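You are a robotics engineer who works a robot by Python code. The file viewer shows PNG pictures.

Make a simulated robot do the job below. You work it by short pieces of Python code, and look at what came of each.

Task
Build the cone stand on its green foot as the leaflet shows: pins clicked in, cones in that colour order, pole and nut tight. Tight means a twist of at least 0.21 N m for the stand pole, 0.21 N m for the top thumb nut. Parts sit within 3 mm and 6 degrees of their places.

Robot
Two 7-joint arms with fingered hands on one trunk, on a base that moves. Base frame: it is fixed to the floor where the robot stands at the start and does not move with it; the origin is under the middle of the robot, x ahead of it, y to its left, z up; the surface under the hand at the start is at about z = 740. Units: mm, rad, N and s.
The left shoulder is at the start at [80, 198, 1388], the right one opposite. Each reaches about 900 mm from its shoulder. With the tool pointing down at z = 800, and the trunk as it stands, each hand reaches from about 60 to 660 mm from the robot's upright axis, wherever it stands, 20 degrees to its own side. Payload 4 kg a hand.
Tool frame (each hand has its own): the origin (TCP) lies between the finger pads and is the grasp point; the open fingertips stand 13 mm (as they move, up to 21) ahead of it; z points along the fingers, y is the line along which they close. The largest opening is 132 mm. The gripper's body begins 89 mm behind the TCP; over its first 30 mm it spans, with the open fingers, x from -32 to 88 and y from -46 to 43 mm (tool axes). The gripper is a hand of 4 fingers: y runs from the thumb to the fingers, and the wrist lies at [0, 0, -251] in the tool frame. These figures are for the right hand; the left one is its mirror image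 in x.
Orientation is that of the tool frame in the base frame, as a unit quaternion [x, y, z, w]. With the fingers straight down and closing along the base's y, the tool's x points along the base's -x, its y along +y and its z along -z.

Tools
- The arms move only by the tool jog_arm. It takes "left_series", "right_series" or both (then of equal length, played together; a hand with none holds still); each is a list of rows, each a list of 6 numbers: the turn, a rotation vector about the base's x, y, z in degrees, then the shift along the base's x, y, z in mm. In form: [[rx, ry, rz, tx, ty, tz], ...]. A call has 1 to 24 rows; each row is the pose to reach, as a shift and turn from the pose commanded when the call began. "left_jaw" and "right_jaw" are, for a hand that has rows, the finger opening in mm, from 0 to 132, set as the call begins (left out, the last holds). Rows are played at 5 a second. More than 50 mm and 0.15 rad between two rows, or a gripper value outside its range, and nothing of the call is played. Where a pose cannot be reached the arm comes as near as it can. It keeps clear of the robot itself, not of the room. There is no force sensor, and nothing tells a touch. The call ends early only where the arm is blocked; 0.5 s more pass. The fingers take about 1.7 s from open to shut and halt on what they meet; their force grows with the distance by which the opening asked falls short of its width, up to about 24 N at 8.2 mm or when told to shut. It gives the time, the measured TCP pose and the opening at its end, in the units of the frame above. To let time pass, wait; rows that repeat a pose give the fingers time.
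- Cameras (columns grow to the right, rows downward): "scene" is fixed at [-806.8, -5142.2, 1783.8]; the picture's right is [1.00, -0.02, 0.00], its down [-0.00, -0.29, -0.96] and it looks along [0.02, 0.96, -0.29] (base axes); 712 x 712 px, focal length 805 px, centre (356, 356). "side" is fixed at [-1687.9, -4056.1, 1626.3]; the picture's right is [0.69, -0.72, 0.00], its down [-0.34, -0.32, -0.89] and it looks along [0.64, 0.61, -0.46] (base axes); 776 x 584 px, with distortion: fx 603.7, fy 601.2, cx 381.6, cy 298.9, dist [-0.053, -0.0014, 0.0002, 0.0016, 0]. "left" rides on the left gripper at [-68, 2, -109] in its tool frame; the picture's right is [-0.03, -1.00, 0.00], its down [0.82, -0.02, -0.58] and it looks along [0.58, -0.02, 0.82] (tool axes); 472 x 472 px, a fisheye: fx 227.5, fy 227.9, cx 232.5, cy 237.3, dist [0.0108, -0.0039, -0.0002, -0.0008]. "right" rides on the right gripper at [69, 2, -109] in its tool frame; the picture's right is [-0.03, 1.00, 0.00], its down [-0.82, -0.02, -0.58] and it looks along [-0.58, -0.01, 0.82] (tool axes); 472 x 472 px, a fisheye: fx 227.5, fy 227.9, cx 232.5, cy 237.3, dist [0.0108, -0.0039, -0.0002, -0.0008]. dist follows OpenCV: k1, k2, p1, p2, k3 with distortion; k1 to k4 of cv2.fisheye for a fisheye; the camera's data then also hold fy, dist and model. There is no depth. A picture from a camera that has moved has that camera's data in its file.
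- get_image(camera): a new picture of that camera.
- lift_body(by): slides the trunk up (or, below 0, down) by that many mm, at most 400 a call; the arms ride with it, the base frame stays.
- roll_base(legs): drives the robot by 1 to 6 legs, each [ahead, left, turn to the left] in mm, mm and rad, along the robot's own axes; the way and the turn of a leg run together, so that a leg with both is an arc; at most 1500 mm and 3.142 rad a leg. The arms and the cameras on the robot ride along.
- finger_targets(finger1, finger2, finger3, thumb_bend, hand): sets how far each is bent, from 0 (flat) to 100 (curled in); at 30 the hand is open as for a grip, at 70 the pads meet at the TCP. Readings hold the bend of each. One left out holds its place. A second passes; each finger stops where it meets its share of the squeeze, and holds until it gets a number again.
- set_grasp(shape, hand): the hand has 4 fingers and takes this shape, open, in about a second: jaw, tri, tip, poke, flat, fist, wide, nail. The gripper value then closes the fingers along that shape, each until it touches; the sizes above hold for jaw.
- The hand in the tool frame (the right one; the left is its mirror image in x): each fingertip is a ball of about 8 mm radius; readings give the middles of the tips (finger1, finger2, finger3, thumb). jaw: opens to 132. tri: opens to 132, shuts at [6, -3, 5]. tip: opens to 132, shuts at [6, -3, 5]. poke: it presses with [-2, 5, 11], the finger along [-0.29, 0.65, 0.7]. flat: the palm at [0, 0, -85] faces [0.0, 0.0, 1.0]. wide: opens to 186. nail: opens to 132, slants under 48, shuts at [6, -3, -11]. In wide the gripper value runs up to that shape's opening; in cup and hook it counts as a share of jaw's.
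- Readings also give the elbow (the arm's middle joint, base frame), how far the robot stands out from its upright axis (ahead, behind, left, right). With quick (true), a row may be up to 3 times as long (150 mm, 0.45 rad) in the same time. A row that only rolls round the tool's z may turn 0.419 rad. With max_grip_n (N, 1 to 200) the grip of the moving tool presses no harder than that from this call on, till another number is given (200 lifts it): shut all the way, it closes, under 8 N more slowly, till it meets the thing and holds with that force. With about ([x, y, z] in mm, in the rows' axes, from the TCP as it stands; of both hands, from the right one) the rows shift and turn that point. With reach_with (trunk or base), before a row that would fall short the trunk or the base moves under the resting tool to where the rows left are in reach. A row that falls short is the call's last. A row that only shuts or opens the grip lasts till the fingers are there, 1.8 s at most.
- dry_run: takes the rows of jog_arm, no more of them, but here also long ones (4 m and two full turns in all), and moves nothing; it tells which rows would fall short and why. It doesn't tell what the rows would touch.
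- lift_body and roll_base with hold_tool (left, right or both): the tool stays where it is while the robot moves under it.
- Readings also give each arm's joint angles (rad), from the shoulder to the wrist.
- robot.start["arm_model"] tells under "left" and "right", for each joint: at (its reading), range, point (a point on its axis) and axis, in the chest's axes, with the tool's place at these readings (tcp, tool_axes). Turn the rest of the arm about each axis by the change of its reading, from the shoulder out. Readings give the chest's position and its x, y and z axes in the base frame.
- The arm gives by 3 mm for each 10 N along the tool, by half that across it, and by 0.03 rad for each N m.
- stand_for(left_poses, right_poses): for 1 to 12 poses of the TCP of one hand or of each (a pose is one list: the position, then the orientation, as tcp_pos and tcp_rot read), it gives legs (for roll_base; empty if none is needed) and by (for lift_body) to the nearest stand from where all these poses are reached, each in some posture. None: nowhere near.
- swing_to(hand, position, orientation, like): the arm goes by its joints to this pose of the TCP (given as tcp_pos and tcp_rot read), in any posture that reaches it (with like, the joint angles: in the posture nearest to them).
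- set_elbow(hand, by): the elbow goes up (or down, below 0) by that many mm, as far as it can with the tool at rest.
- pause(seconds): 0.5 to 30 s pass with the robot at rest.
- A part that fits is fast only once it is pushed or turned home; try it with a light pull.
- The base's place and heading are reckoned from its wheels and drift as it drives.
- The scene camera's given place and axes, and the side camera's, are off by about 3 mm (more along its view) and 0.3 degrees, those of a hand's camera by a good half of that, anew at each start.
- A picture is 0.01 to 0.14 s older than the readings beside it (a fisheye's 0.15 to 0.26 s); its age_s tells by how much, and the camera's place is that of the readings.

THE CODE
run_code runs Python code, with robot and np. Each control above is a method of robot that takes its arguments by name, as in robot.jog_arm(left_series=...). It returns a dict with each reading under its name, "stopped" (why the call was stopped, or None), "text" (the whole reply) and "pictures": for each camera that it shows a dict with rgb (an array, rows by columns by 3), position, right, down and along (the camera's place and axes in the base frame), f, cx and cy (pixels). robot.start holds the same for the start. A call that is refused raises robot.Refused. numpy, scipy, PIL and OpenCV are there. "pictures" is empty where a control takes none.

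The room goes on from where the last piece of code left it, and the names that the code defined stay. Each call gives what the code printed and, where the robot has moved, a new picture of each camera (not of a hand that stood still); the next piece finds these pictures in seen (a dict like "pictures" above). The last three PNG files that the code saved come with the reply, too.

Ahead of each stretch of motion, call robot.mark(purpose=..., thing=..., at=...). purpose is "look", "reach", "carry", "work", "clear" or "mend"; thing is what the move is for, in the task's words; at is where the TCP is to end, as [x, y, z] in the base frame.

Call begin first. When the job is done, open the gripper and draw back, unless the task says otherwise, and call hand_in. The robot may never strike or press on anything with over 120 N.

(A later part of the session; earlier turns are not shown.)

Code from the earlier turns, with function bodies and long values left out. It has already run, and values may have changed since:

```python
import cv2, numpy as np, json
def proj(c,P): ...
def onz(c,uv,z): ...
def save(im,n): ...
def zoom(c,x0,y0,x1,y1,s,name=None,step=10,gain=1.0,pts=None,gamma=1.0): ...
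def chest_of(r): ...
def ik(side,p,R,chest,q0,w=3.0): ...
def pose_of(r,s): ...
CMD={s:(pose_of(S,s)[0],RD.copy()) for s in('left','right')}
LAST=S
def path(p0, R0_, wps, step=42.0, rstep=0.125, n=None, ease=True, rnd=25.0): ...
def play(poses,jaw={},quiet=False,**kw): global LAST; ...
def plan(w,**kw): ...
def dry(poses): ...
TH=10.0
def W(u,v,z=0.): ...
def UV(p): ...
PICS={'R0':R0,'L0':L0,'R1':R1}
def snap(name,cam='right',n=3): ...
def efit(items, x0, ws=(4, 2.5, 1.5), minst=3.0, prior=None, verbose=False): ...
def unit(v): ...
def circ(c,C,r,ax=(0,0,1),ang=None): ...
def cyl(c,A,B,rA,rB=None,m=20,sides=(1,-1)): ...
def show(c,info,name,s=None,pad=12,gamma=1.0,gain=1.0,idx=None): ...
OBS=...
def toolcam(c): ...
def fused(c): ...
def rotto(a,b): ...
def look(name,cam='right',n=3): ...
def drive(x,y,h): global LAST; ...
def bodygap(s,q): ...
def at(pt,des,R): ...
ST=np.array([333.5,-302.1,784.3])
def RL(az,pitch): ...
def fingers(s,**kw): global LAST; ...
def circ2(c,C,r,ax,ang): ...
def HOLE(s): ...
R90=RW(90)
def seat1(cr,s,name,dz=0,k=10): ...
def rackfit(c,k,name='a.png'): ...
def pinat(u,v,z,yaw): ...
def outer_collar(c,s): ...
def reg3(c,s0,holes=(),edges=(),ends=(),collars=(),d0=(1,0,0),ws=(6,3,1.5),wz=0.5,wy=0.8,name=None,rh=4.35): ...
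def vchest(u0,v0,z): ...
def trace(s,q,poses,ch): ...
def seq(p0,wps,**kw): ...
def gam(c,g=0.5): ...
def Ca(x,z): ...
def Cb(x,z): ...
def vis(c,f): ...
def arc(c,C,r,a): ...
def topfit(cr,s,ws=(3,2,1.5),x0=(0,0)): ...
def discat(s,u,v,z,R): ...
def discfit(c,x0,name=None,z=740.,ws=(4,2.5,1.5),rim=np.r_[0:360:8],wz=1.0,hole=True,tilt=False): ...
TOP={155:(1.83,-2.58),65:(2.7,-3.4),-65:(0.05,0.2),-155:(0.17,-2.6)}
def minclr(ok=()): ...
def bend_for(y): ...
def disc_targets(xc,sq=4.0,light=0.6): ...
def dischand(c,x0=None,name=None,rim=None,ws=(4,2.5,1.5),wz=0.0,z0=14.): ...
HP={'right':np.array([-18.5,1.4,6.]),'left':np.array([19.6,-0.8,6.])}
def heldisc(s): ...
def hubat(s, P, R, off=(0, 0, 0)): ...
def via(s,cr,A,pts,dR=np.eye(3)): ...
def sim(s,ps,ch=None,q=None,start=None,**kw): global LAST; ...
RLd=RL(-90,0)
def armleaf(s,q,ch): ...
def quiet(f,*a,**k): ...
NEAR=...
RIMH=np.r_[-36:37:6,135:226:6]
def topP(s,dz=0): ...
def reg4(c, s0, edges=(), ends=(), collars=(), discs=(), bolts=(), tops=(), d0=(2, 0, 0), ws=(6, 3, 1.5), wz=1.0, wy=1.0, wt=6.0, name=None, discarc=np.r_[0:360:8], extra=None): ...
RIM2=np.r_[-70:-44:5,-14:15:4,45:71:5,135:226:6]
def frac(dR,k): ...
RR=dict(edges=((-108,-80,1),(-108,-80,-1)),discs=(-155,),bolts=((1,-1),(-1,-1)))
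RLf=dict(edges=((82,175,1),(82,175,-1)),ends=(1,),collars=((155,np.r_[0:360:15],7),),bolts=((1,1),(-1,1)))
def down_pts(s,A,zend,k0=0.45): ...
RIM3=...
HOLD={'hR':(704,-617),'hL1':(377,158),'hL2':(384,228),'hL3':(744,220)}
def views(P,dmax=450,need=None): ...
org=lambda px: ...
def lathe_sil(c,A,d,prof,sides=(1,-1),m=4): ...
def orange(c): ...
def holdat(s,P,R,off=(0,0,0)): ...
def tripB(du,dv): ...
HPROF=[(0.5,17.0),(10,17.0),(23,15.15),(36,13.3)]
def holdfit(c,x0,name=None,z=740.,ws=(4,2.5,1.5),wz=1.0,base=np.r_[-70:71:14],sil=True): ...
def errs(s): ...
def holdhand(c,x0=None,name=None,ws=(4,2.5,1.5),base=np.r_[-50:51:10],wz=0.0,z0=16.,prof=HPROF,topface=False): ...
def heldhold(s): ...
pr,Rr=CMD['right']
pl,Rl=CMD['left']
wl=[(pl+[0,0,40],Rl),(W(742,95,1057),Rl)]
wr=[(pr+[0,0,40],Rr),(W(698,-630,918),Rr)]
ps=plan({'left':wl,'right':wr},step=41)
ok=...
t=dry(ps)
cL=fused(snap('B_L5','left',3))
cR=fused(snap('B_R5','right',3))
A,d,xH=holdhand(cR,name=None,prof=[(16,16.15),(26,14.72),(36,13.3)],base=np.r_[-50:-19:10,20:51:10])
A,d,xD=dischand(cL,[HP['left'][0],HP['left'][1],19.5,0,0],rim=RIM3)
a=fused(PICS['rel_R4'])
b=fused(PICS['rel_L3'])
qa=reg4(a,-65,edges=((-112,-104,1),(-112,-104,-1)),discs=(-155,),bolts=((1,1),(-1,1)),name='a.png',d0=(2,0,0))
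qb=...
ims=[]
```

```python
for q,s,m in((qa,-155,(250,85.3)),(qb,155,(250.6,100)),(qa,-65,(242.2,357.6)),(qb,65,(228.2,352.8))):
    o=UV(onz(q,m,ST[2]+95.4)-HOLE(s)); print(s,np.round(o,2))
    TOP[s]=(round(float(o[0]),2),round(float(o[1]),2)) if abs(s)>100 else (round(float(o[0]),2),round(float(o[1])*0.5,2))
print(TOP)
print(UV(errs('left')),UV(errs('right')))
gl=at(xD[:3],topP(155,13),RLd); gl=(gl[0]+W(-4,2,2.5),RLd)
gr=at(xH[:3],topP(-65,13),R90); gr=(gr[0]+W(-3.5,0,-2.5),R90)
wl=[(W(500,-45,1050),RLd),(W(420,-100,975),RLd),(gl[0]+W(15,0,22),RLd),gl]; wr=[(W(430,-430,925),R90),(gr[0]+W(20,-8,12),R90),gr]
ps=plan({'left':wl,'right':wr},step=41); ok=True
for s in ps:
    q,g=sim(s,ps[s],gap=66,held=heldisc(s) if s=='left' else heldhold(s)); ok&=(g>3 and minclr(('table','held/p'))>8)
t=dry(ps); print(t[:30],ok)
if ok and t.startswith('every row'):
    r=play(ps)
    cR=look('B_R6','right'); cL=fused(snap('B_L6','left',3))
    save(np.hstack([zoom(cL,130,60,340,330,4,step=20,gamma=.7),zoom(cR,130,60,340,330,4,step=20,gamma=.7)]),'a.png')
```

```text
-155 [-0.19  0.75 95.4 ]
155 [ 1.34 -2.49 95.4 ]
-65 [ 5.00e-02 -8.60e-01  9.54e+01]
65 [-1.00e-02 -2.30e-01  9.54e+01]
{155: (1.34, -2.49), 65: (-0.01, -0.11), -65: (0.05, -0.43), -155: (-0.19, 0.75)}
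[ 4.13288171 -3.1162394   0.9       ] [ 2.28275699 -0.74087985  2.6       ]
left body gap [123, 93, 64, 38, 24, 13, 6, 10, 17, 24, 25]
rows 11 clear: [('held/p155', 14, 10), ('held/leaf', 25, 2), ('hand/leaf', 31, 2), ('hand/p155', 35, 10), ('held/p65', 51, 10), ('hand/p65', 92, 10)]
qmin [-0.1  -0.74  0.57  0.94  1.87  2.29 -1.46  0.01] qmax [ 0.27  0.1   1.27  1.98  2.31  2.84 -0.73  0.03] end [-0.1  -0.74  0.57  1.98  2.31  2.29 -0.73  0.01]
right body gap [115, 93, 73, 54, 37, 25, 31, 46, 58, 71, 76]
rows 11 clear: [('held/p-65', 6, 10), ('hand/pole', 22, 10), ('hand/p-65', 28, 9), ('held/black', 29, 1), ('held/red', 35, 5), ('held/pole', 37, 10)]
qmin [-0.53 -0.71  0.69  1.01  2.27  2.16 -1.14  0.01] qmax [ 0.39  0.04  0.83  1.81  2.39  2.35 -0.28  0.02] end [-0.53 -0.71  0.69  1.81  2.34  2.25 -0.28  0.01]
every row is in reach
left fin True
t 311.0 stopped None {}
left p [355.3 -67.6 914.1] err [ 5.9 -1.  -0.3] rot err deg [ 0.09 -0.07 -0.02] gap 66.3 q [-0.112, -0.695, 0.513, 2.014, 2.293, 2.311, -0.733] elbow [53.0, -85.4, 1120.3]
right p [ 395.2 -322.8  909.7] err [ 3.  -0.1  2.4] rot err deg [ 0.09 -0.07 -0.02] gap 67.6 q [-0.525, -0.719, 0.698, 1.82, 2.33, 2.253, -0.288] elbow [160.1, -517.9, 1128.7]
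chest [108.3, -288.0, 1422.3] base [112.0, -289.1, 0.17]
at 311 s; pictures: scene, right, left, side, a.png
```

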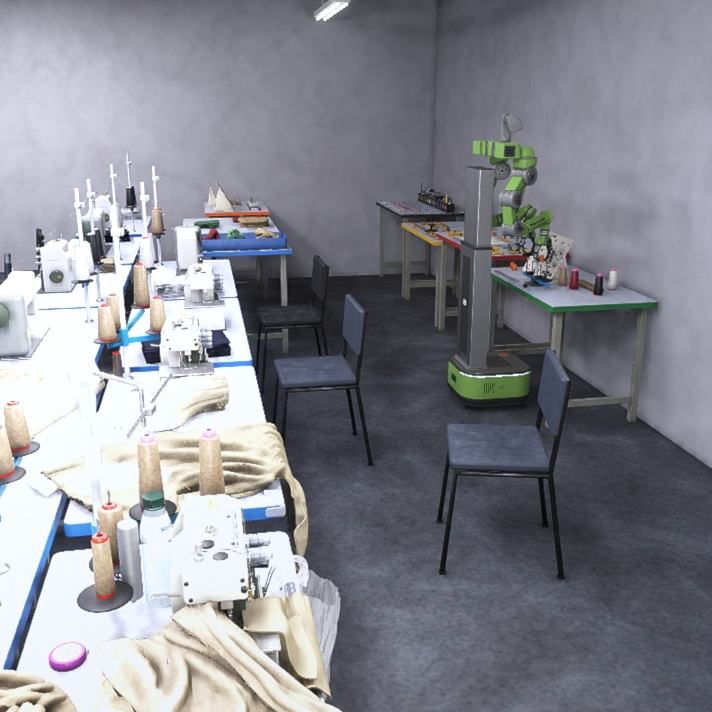

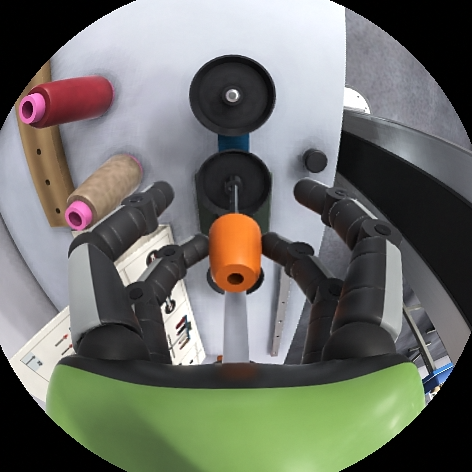

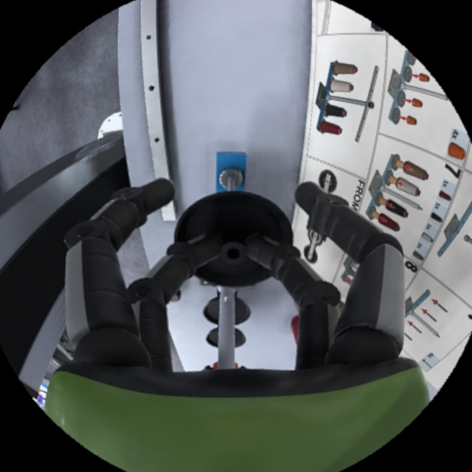

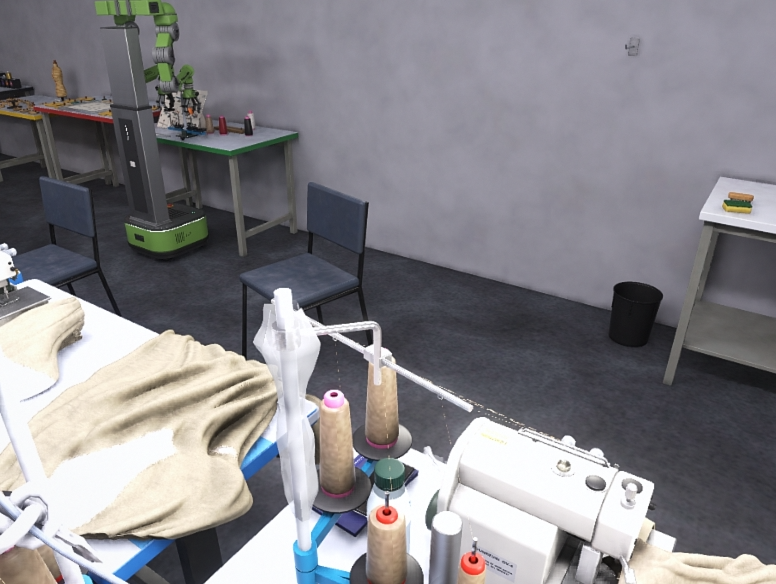

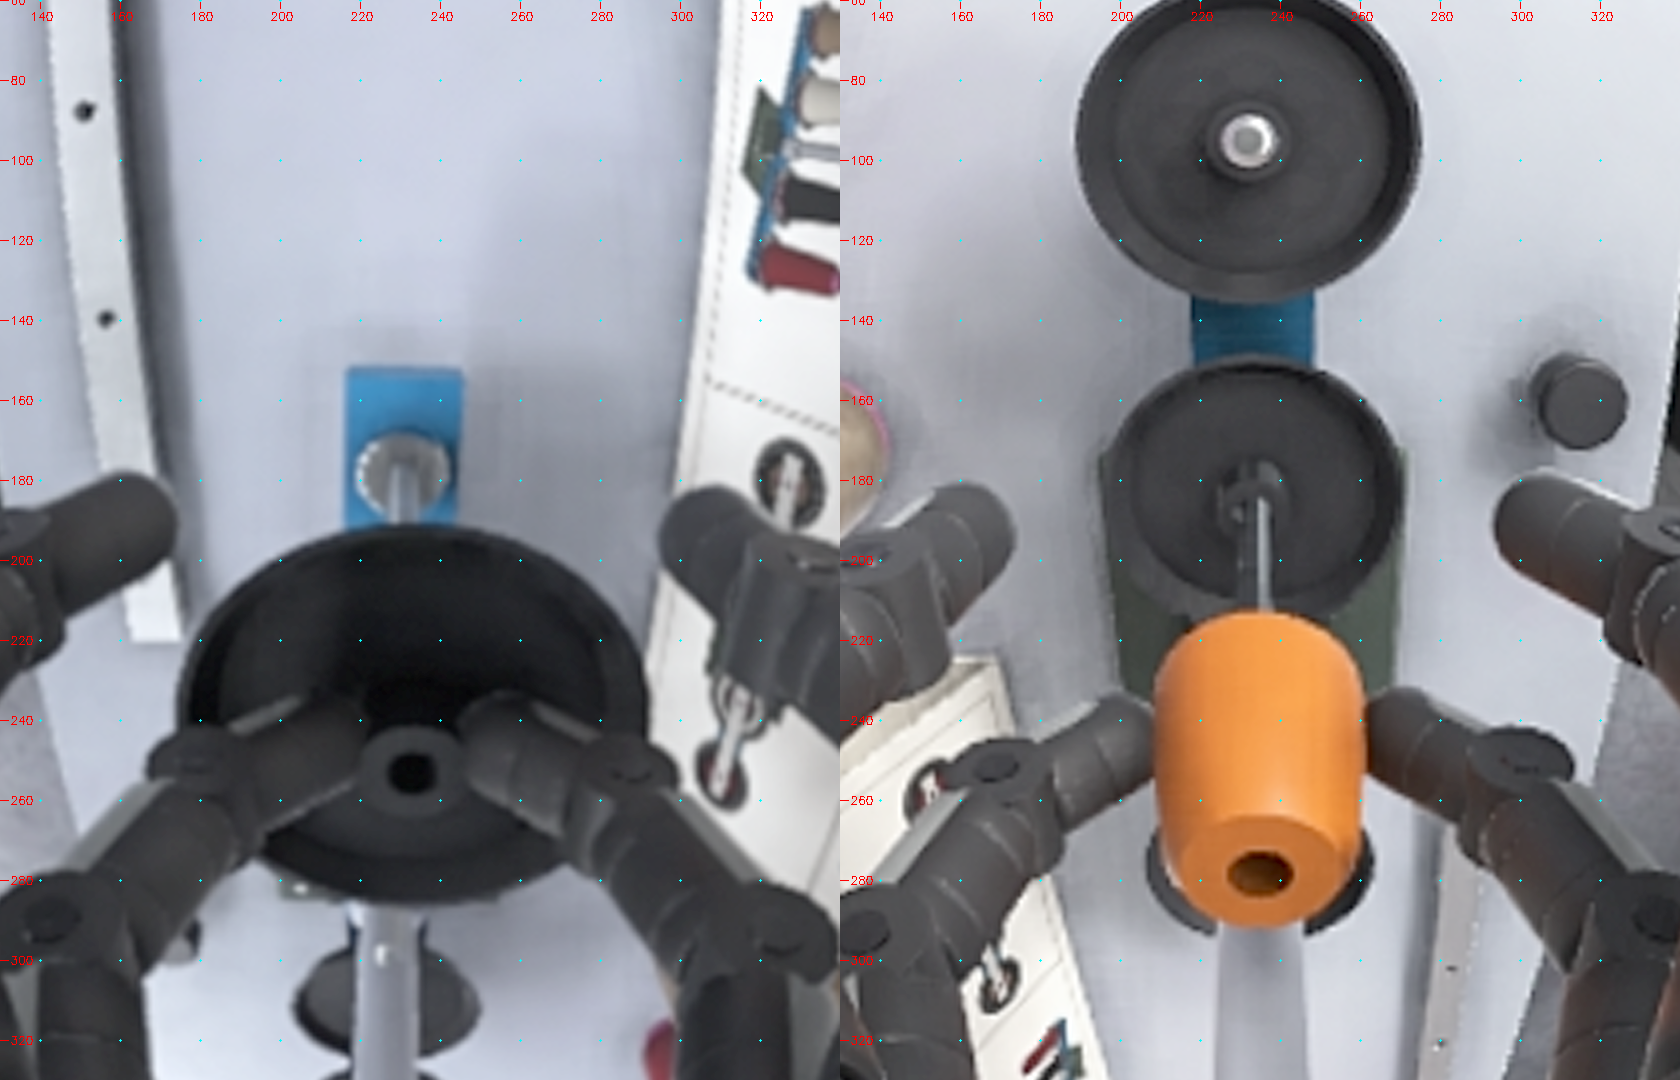

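```python
HPS=[(16,16.15),(26,14.72),(36,13.3)]
def polex(c,h0,h1,pol=0):
    return lambda cam:[(c,lambda x:cyl(cam(x),HOLE(0)+[0,0,h0],HOLE(0)+[0,0,h1],9.5,m=14),None,pol)]
RL155=dict(edges=((146,176,1),(146,176,-1)),ends=(1,),collars=((155,np.r_[-130:131:13],7),))
qL=reg4(cL,155,name='a.png',d0=(2,-1,0),**RL155)
qR=reg4(cR,-65,edges=((-112,-100,1),(-112,-100,-1)),discs=(-155,-65),discarc=np.r_[-140:141:7],tops=((-155,(232.2,95.2)),),name='b.png',d0=(1,-1,0))
AL,dL,xD=dischand(qL,xD,rim=RIM3); AR,dR_,xH=holdhand(qR,xH,prof=HPS)
print('left',np.round(UV(AL-topP(155)),2),np.round(np.degrees(UV(dL)[:2]),2),'right',np.round(UV(AR-topP(-65)),2),np.round(np.degrees(UV(dR_)[:2]),2))
```

```text
reg left [-0.19, -0.94, -0.23, 0.16, 0.01, -0.0] rms 0.44 [29, 20]
reg right [0.22, 0.72, 0.36, 0.21, -0.11, 0.07] rms 0.35 [8, 35, 24]
disc in tool [21.91, -1.12, 19.16, 0.41, 0.4] rms 0.46 [38, 28, 24, 13]
holder in tool [-18.14, 1.2, 16.44, -0.77, -0.07] rms 0.3 [18, 20, 11, 11]
left [ 1.5  -0.21 15.61] [-0.45 -0.42] right [-0.73 -1.39 13.34] [0.05 0.86]
at 311 s; pictures: a.png, b.png
```

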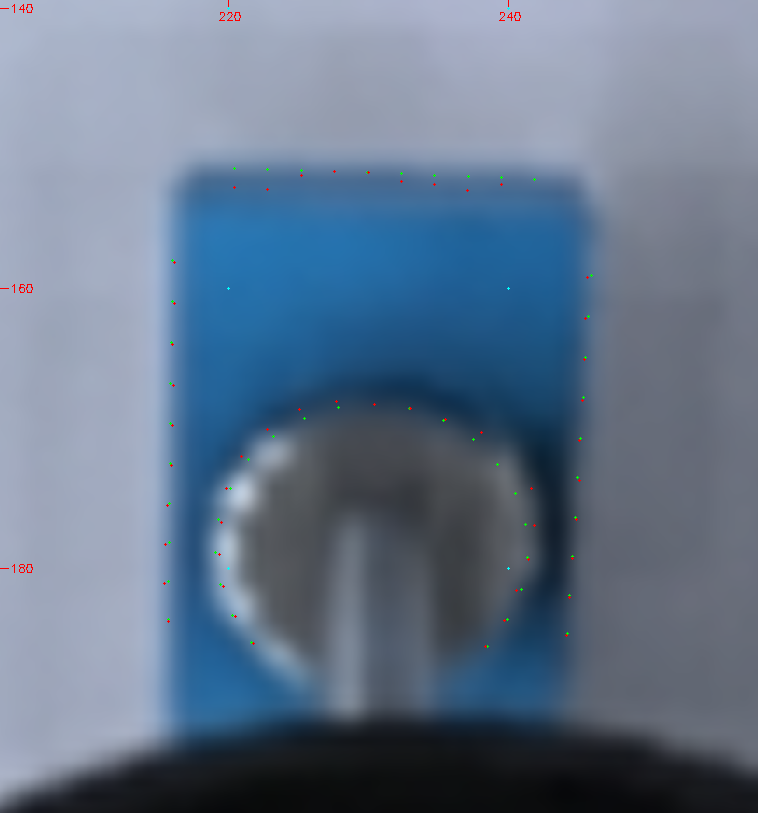

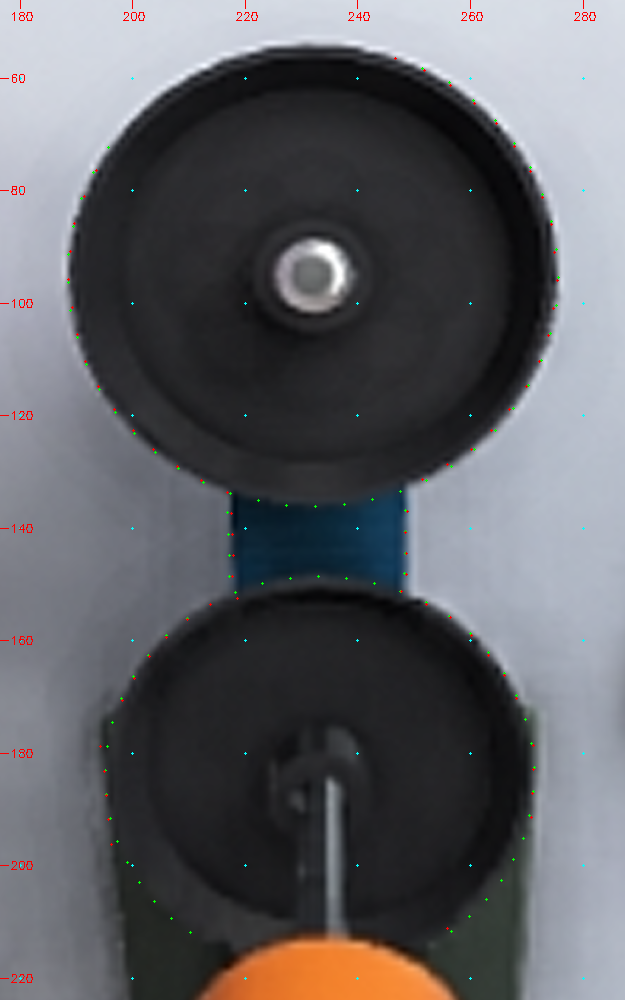

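```python
pts=[topP(155,z) for z in(8,3.5,-1.5,-6)]
ps={'left':via('left',qL,AL,pts,frac(rotto(dL,[0,0,1]),0.7))}
r=play(ps)
cL=look('B_L7','left'); qL=reg4(cL,155,name='a.png',d0=(0,-1,0),**RL155); AL,dL,xD=dischand(qL,xD,rim=RIM3,name='b.png')
print('left',np.round(UV(AL-topP(155)),2),np.round(np.degrees(UV(dL)[:2]),2))
```

```text
t 312.5 stopped None {}
left p [353.6 -68.1 892.6] err [ 5.7 -1.6 -0.1] rot err deg [-0.23 -0.22  0.14] gap 66.3 q [-0.103, -0.668, 0.447, 1.99, 2.368, 2.206, -0.672] elbow [47.3, -88.6, 1120.4]
chest [108.3, -287.9, 1422.3] base [112.0, -289.1, 0.17]
reg left [0.18, -0.99, -0.27, 0.3, -0.0, -0.0] rms 0.33 [29, 16]
disc in tool [21.43, -0.86, 19.28, 2.26, -0.51] rms 0.45 [39, 30, 24, 13]
left [-0.53 -0.2  -6.06] [ 0.48 -1.79]
at 313 s; pictures: scene, left, side, a.png, b.png
```

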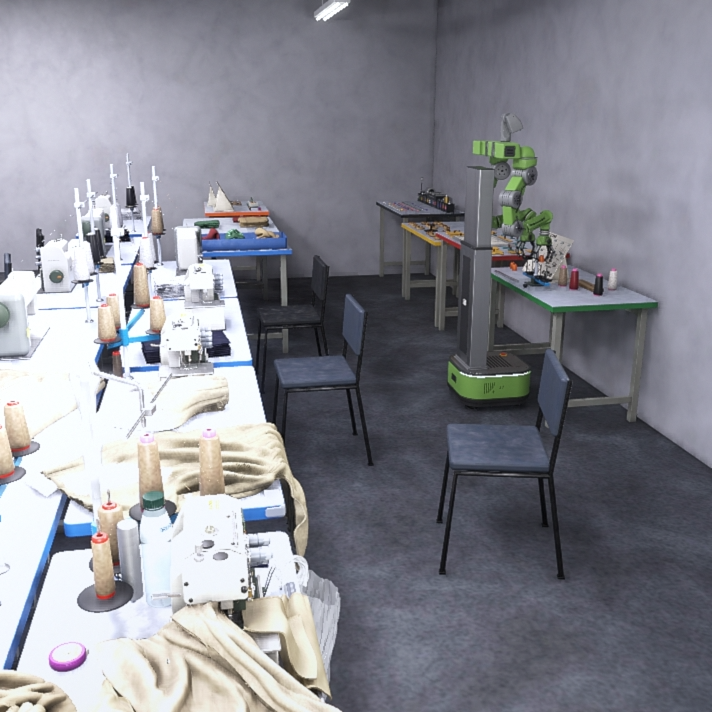

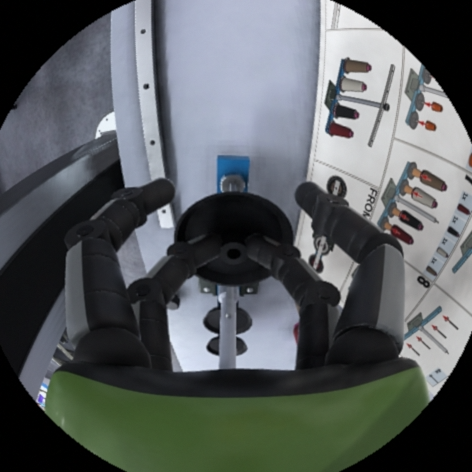

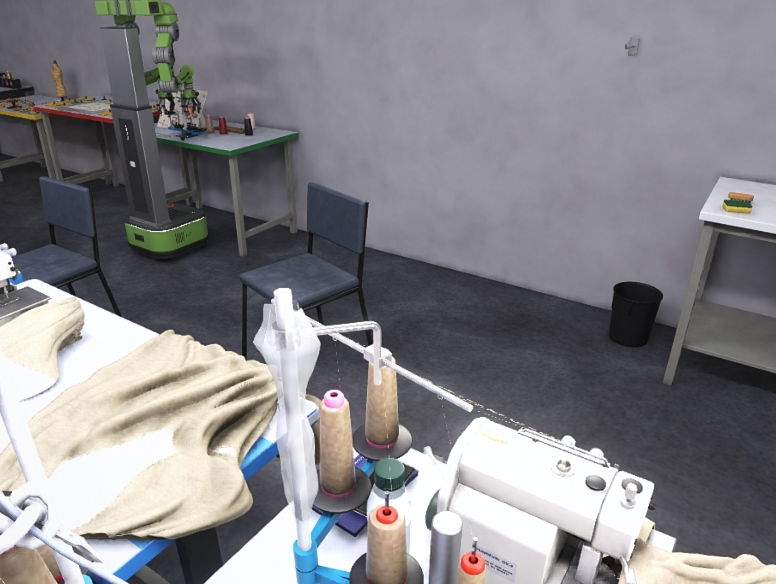

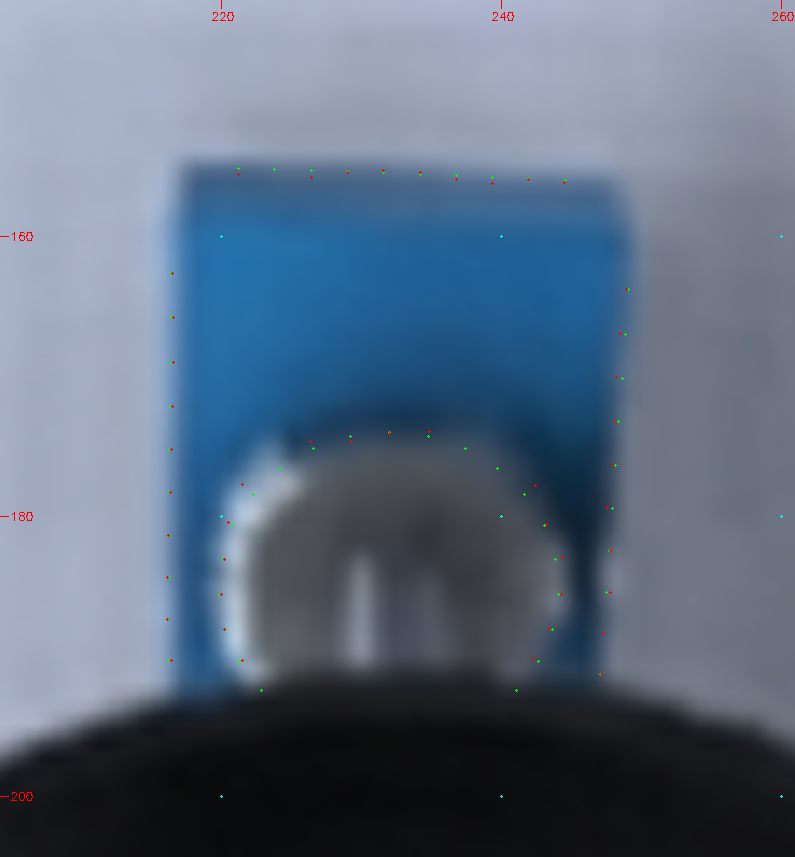

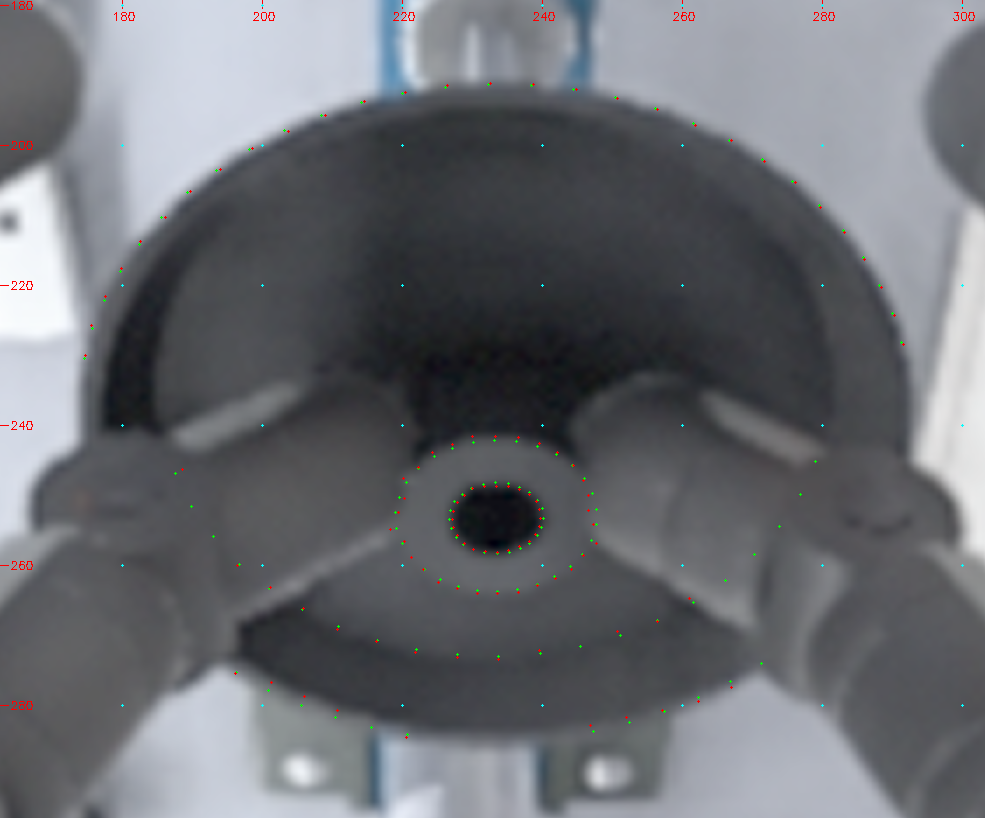

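```python
ps={'left':via('left',qL,AL,down_pts(155,AL,6.8))}
r=play(ps)
cL=look('B_L8','left')
qL=reg4(cL,155,edges=(),bolts=((1,1),(-1,1)),discs=(155,),discarc=np.r_[-60:61:6,150:211:6],name='a.png',d0=(0,-1,0),wz=3)
AL,dL,xD=dischand(cL,xD,rim=RIM3,name='b.png')
print('left',np.round(UV(AL-HOLE(155)),2),np.round(np.degrees(UV(dL)[:2]),2))
```

```text
t 314.7 stopped None {}
left p [353.3 -66.4 811.9] err [ 6.6 -2.4  1.7] rot err deg [-0.22 -0.39 -0.02] gap 66.3 q [-0.087, -0.564, 0.271, 1.826, 2.564, 1.854, -0.496] elbow [51.2, -88.4, 1111.2]
chest [107.7, -288.0, 1421.9] base [112.0, -289.1, 0.17]
reg left [0.83, -2.19, -0.01, 0.19, 0.04, -0.0] rms 0.53 [24, 22]
disc in tool [21.88, -0.8, 19.46, 2.3, -0.36] rms 0.52 [39, 21, 15, 11]
left [ 0.73 -1.63  7.93] [ 0.35 -1.64]
at 315 s; pictures: scene, left, side, a.png, b.png
```

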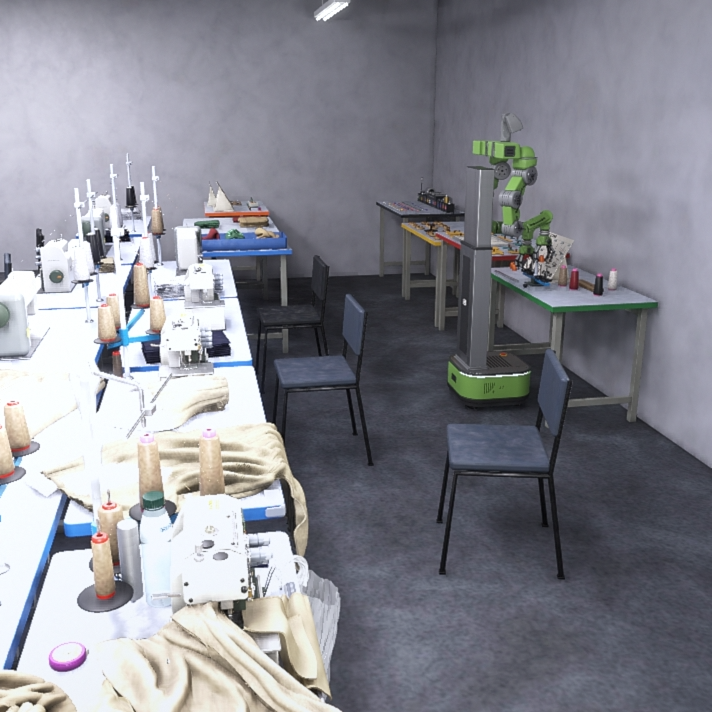

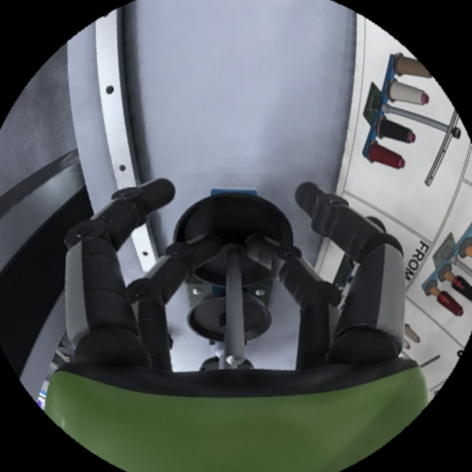

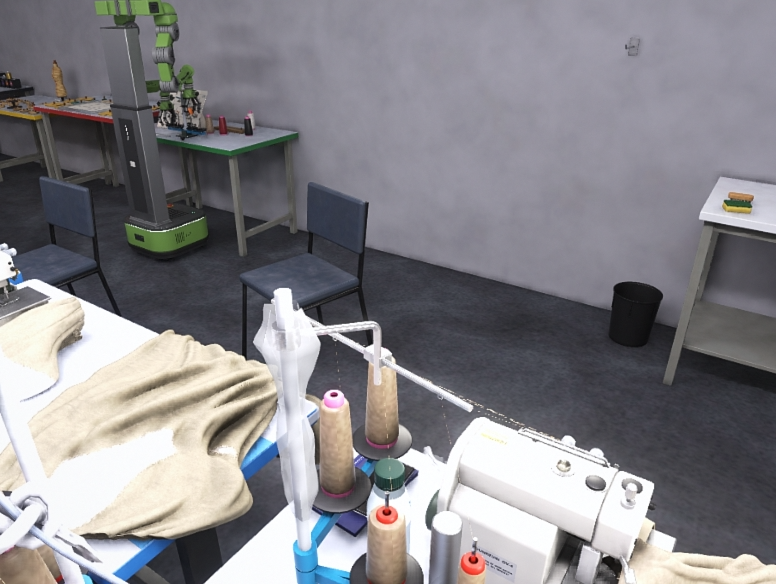

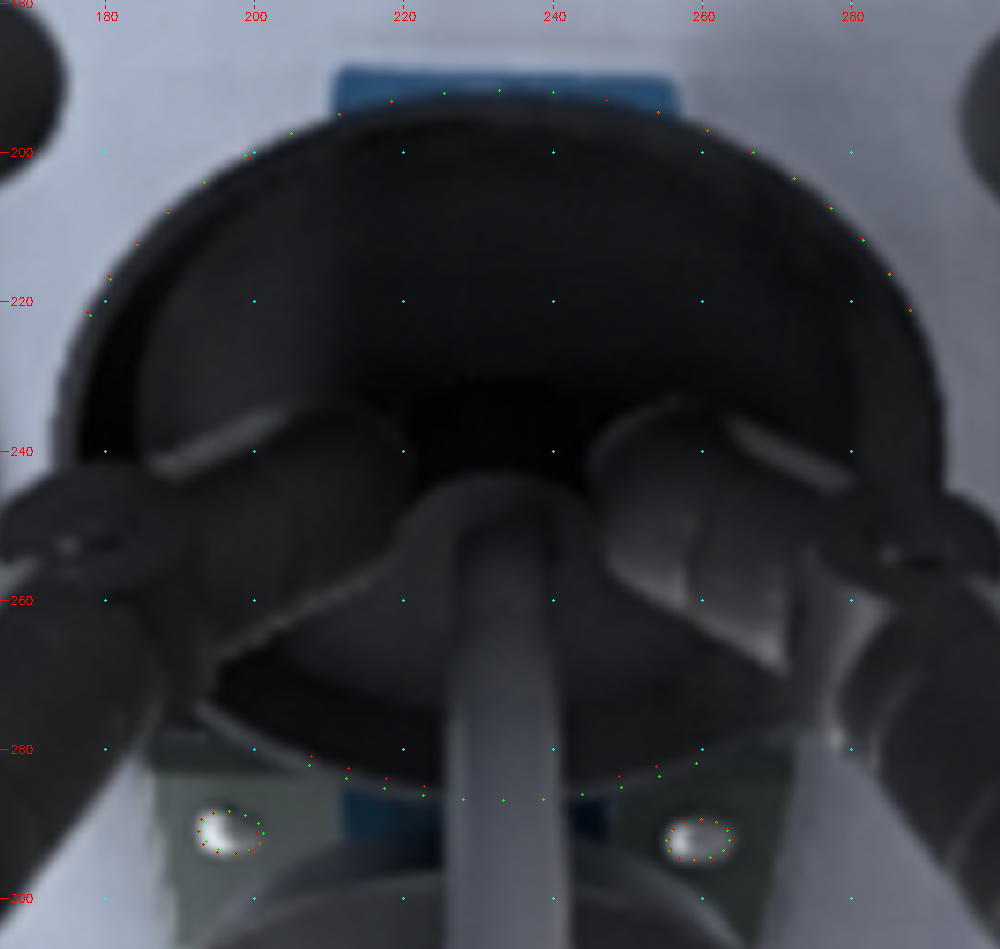

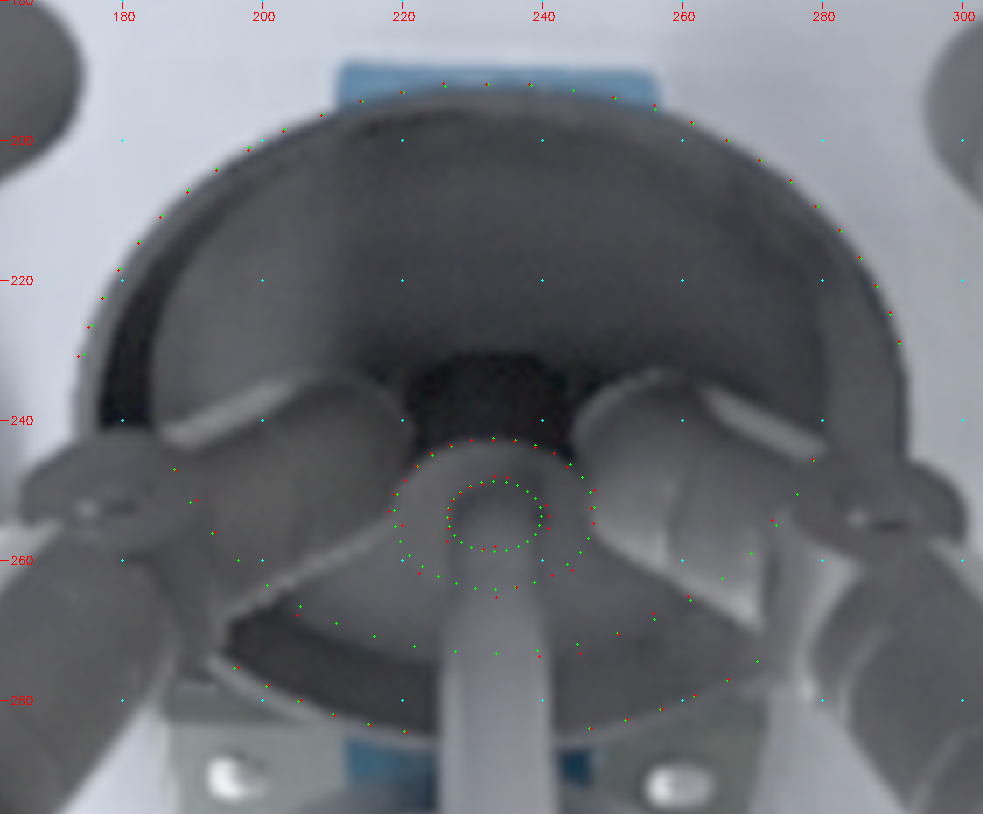

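```python
robot.mark(purpose='clear',thing='last black disc',at=CMD['left'][0].tolist())
fingers('left',finger2=58,finger3=58)
OBS['disc155']=(334,-148,790,804,39)
cR=fused(snap('B_R7','right',3))
RR65=dict(edges=((-112,-100,1),(-112,-100,-1)),discs=(-155,-65),discarc=np.r_[-140:141:7])
def topfit(q,s,name=None):
    x,i=efit([(q,lambda x:circ(q,HOLE(s)+W(x[0],x[1],93.8),4.0,ang=np.r_[0:360:15]),None,-1)],list(TOP[s]),ws=(3,2,1.5)); 
    if name: show(q,i,name,s=14)
    return proj(q,HOLE(s)+W(x[0],x[1],95.4))
q0=quiet(reg4,cR,-65,d0=(0,0,0),**RR65); m=topfit(q0,-155); print(m)
qR=reg4(cR,-65,tops=((-155,m),),d0=(0,0,0),**RR65)
AR,dR_,xH=holdhand(qR,xH,prof=HPS)
print('right',np.round(UV(AR-topP(-65)),2),np.round(np.degrees(UV(dR_)[:2]),2))
if np.hypot(*UV(AR-topP(-65))[:2])<4:
    robot.mark(purpose='carry',thing='orange holder onto the inner right pin',at=(HOLE(-65)+[0,0,42]).tolist())
    r=play({'right':via('right',qR,AR,[topP(-65,z) for z in(8,3.5,-1.5,-6)],frac(rotto(dR_,[0,0,1]),0.6))})
    cR=look('B_R8','right'); q0=quiet(reg4,cR,-65,d0=(0,0,0),**RR65); m=topfit(q0,-155)
    qR=reg4(cR,-65,tops=((-155,m),),d0=(0,0,0),**RR65); AR,dR_,xH=holdhand(qR,xH,prof=HPS,name='a.png')
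    print('right',np.round(UV(AR-topP(-65)),2),np.round(np.degrees(UV(dR_)[:2]),2))
```

```text
t 316.5 tips [[-18.1, 40.8, 5.2], [17.6, 26.6, 5.5], [18.7, -27.5, 4.4], [-17.5, -41.6, 5.1]] [50.0, 58.0, 59.0, 50.0] None
[231.7278025   95.45253478]
reg right [0.46, 0.91, 0.54, 0.23, -0.05, 0.03] rms 0.38 [8, 35, 26]
holder in tool [-18.11, 1.2, 16.39, -0.74, -0.07] rms 0.3 [18, 20, 11, 11]
right [-1.05 -1.59 13.31] [0.01 0.77]
t 317.7 stopped None {}
right p [ 396.7 -321.   890.8] err [3.7 0.  3. ] rot err deg [ 0.04 -0.2  -0.02] gap 67.6 q [-0.522, -0.686, 0.637, 1.798, 2.391, 2.166, -0.236] elbow [158.5, -519.2, 1124.9]
chest [107.9, -288.0, 1421.8] base [112.0, -289.1, 0.17]
reg right [1.22, 0.41, 0.34, 0.11, -0.08, 0.06] rms 0.34 [8, 35, 24]
holder in tool [-17.92, 1.28, 16.3, -1.04, -0.19] rms 0.24 [18, 20, 11, 11]
right [ 0.09  0.11 -4.96] [0.02 0.67]
at 318 s; pictures: scene, right, side, a.png
```

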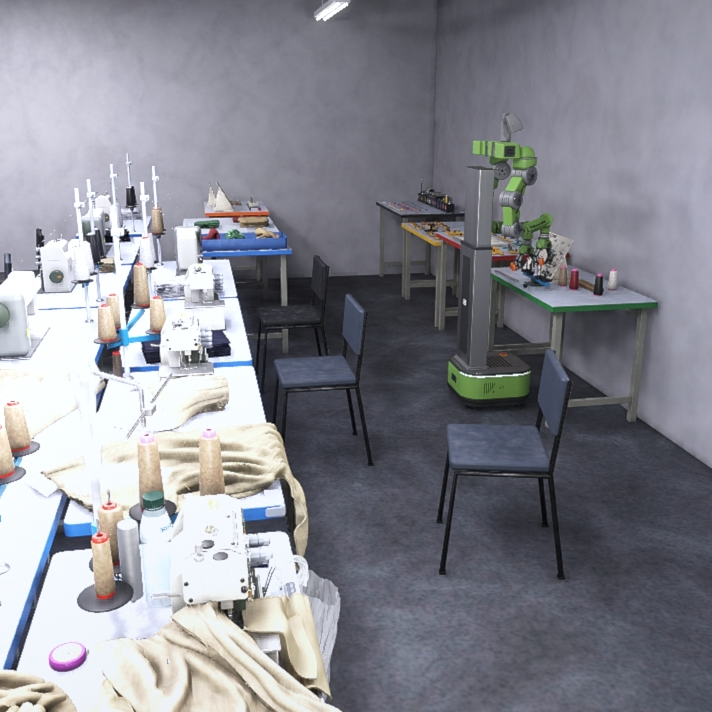

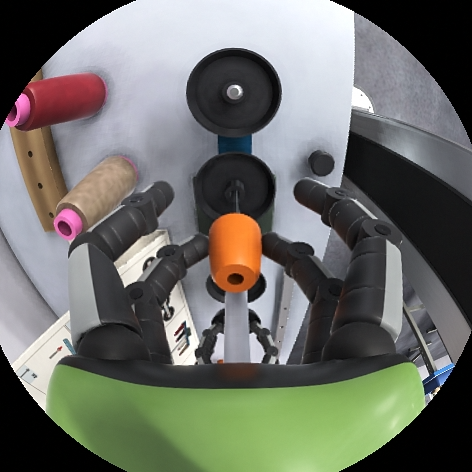

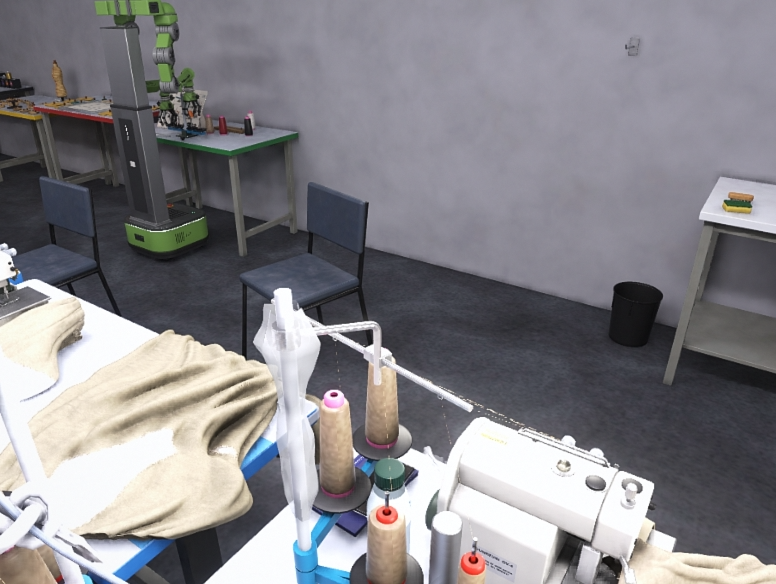

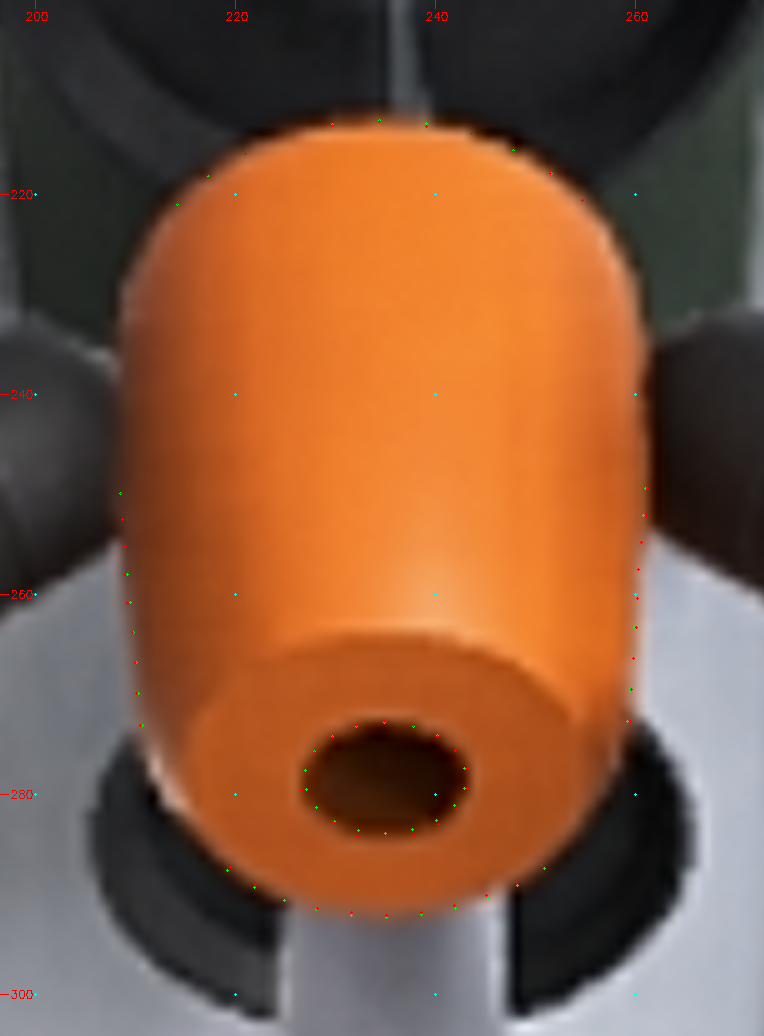

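```python
c5=fused(PICS['B_L5'])
save(zoom(c5,80,20,340,100,5,step=10),'a.png')
def borepx(c,m,w=7):
    x0,y0=int(m[0])-w,int(m[1])-w; g=c['rgb'][y0:y0+2*w+1,x0:x0+2*w+1,0].astype(float); k=np.unravel_index(np.argmin(cv2.GaussianBlur(g,(0,0),0.8)+2*np.hypot(*(np.mgrid[:2*w+1,:2*w+1]-w))**2),g.shape); return np.array([x0+k[1],y0+k[0]],float)
for k in('hL1','hL2','hL3'):
    m=proj(c5,W(*HOLD[k],780)); m2=borepx(c5,m); p=UV(onz(c5,m2,780)); print(k,m,m2,p); holdfit(c5,p,ws=(3,2,1.5))
ch=chest_of(LAST); q0=np.array(LAST['left_joint angles'])
for az in(-150,-135,-120,-105,-90,-75,-60,-45,-30,0,30):
    R=RL(az,0); o=[]
    for nm,P in(('hL1',W(378,157,740)),('hL2',W(392,226,740)),('-155hov',HOLE(-155)+[0,0,108]),('-155',HOLE(-155)+[0,0,26])):
        p,_=holdat('left',P,R); ps=path(*CMD['left'],[(p,R)],step=30); q=q0.copy()
        for pp,RR_ in ps: q,e=ik('left',pp,RR_,ch,q)
        quiet(sim,'left',[(p,R)],q=q,gap=66,skip=('hL1' if nm=='hL1' else 'hL2' if nm=='hL2' else 'p-155',))
        kk=min((k for k in CLR if 'table' not in k),key=lambda k:CLR[k])
        o.append(f"{nm} e{np.round(e,1) if np.isscalar(e) else np.round(np.linalg.norm(e),1)} gap{bodygap('left',q):.0f} j7 {q[6]:.2f} {kk} {CLR[kk]:.0f}")
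    print(az,' | '.join(o))
```

```text
hL1 [98.28315578 75.21802616] [97. 78.] [374.01863202 153.38319897 780.        ]
holder [373.89 152.38 739.71] 0.31 [18, 30, 11]
hL2 [101.145269   38.4444373] [103.  39.] [387.8247954  225.76595915 780.        ]
holder [388.13 225.23 739.69] 0.33 [18, 30, 11]
hL3 [318.66869026  35.83782755] [317.  38.] [741.27877669 215.20236378 780.        ]
holder [742.01 214.41 739.86] 0.23 [18, 30, 11]
-150 hL1 e0.0 gap102 j7 -2.35 hand/hL2 -21 | hL2 e0.0 gap141 j7 -2.39 hand/hL1 -10 | -155hov e0.0 gap106 j7 -0.88 hand/pole -23 | -155 e0.0 gap106 j7 -0.67 hand/pole -23
-135 hL1 e0.0 gap103 j7 -2.10 hand/hL2 -11 | hL2 e0.0 gap142 j7 -2.14 hand/hL1 -2 | -155hov e0.0 gap106 j7 -0.62 hand/pole -16 | -155 e0.0 gap106 j7 -0.41 hand/pole -21
-120 hL1 e0.0 gap102 j7 -1.86 hand/hL2 3 | hL2 e0.0 gap142 j7 -1.89 hand/hL1 8 | -155hov e0.0 gap106 j7 -0.36 hand/pole -18 | -155 e0.0 gap106 j7 -0.14 hand/pole -24
-105 hL1 e0.0 gap101 j7 -1.61 hand/leaf 4 | hL2 e0.0 gap141 j7 -1.65 hand/leaf 12 | -155hov e0.0 gap106 j7 -0.10 hand/pole -19 | -155 e0.0 gap107 j7 0.12 hand/pole -25
-90 hL1 e0.0 gap100 j7 -1.36 hand/leaf 13 | hL2 e0.0 gap139 j7 -1.40 hand/hL1 14 | -155hov e0.0 gap107 j7 0.16 hand/pole -19 | -155 e0.0 gap107 j7 0.39 hand/pole -25
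-75 hL1 e0.0 gap98 j7 -1.11 hand/hL2 8 | hL2 e0.0 gap136 j7 -1.15 hand/hL1 5 | -155hov e0.0 gap107 j7 0.43 hand/pole -17 | -155 e0.0 gap107 j7 0.66 hand/pole -23
-60 hL1 e0.0 gap95 j7 -0.86 hand/hL2 -6 | hL2 e0.0 gap133 j7 -0.90 hand/hL1 -4 | -155hov e0.0 gap107 j7 0.70 hand/pole -18 | -155 e0.0 gap107 j7 0.94 hand/pole -21
-45 hL1 e0.0 gap93 j7 -0.60 hand/hL2 -19 | hL2 e0.0 gap130 j7 -0.64 hand/hL1 -13 | -155hov e0.0 gap108 j7 0.97 hand/pole -25 | -155 e0.0 gap107 j7 1.21 hand/pole -25
-30 hL1 e0.0 gap91 j7 -0.34 hand/hL2 -13 | hL2 e0.0 gap127 j7 -0.39 hand/hL1 -21 | -155hov e0.0 gap108 j7 1.24 hand/pole -22 | -155 e0.0 gap107 j7 1.49 hand/pole -22
0 hL1 e0.0 gap88 j7 0.19 hand/hL2 -6 | hL2 e0.0 gap122 j7 0.14 hand/hL1 -11 | -155hov e0.0 gap108 j7 1.78 hand/pole -10 | -155 e0.0 gap108 j7 2.03 hand/pole -10
30 hL1 e0.0 gap87 j7 0.74 hand/hL2 14 | hL2 e0.0 gap121 j7 0.68 hand/hL1 -20 | -155hov e0.0 gap108 j7 2.32 hand/pole -12 | -155 e0.0 gap108 j7 2.56 hand/pole -12
at 318 s; pictures: a.png
```

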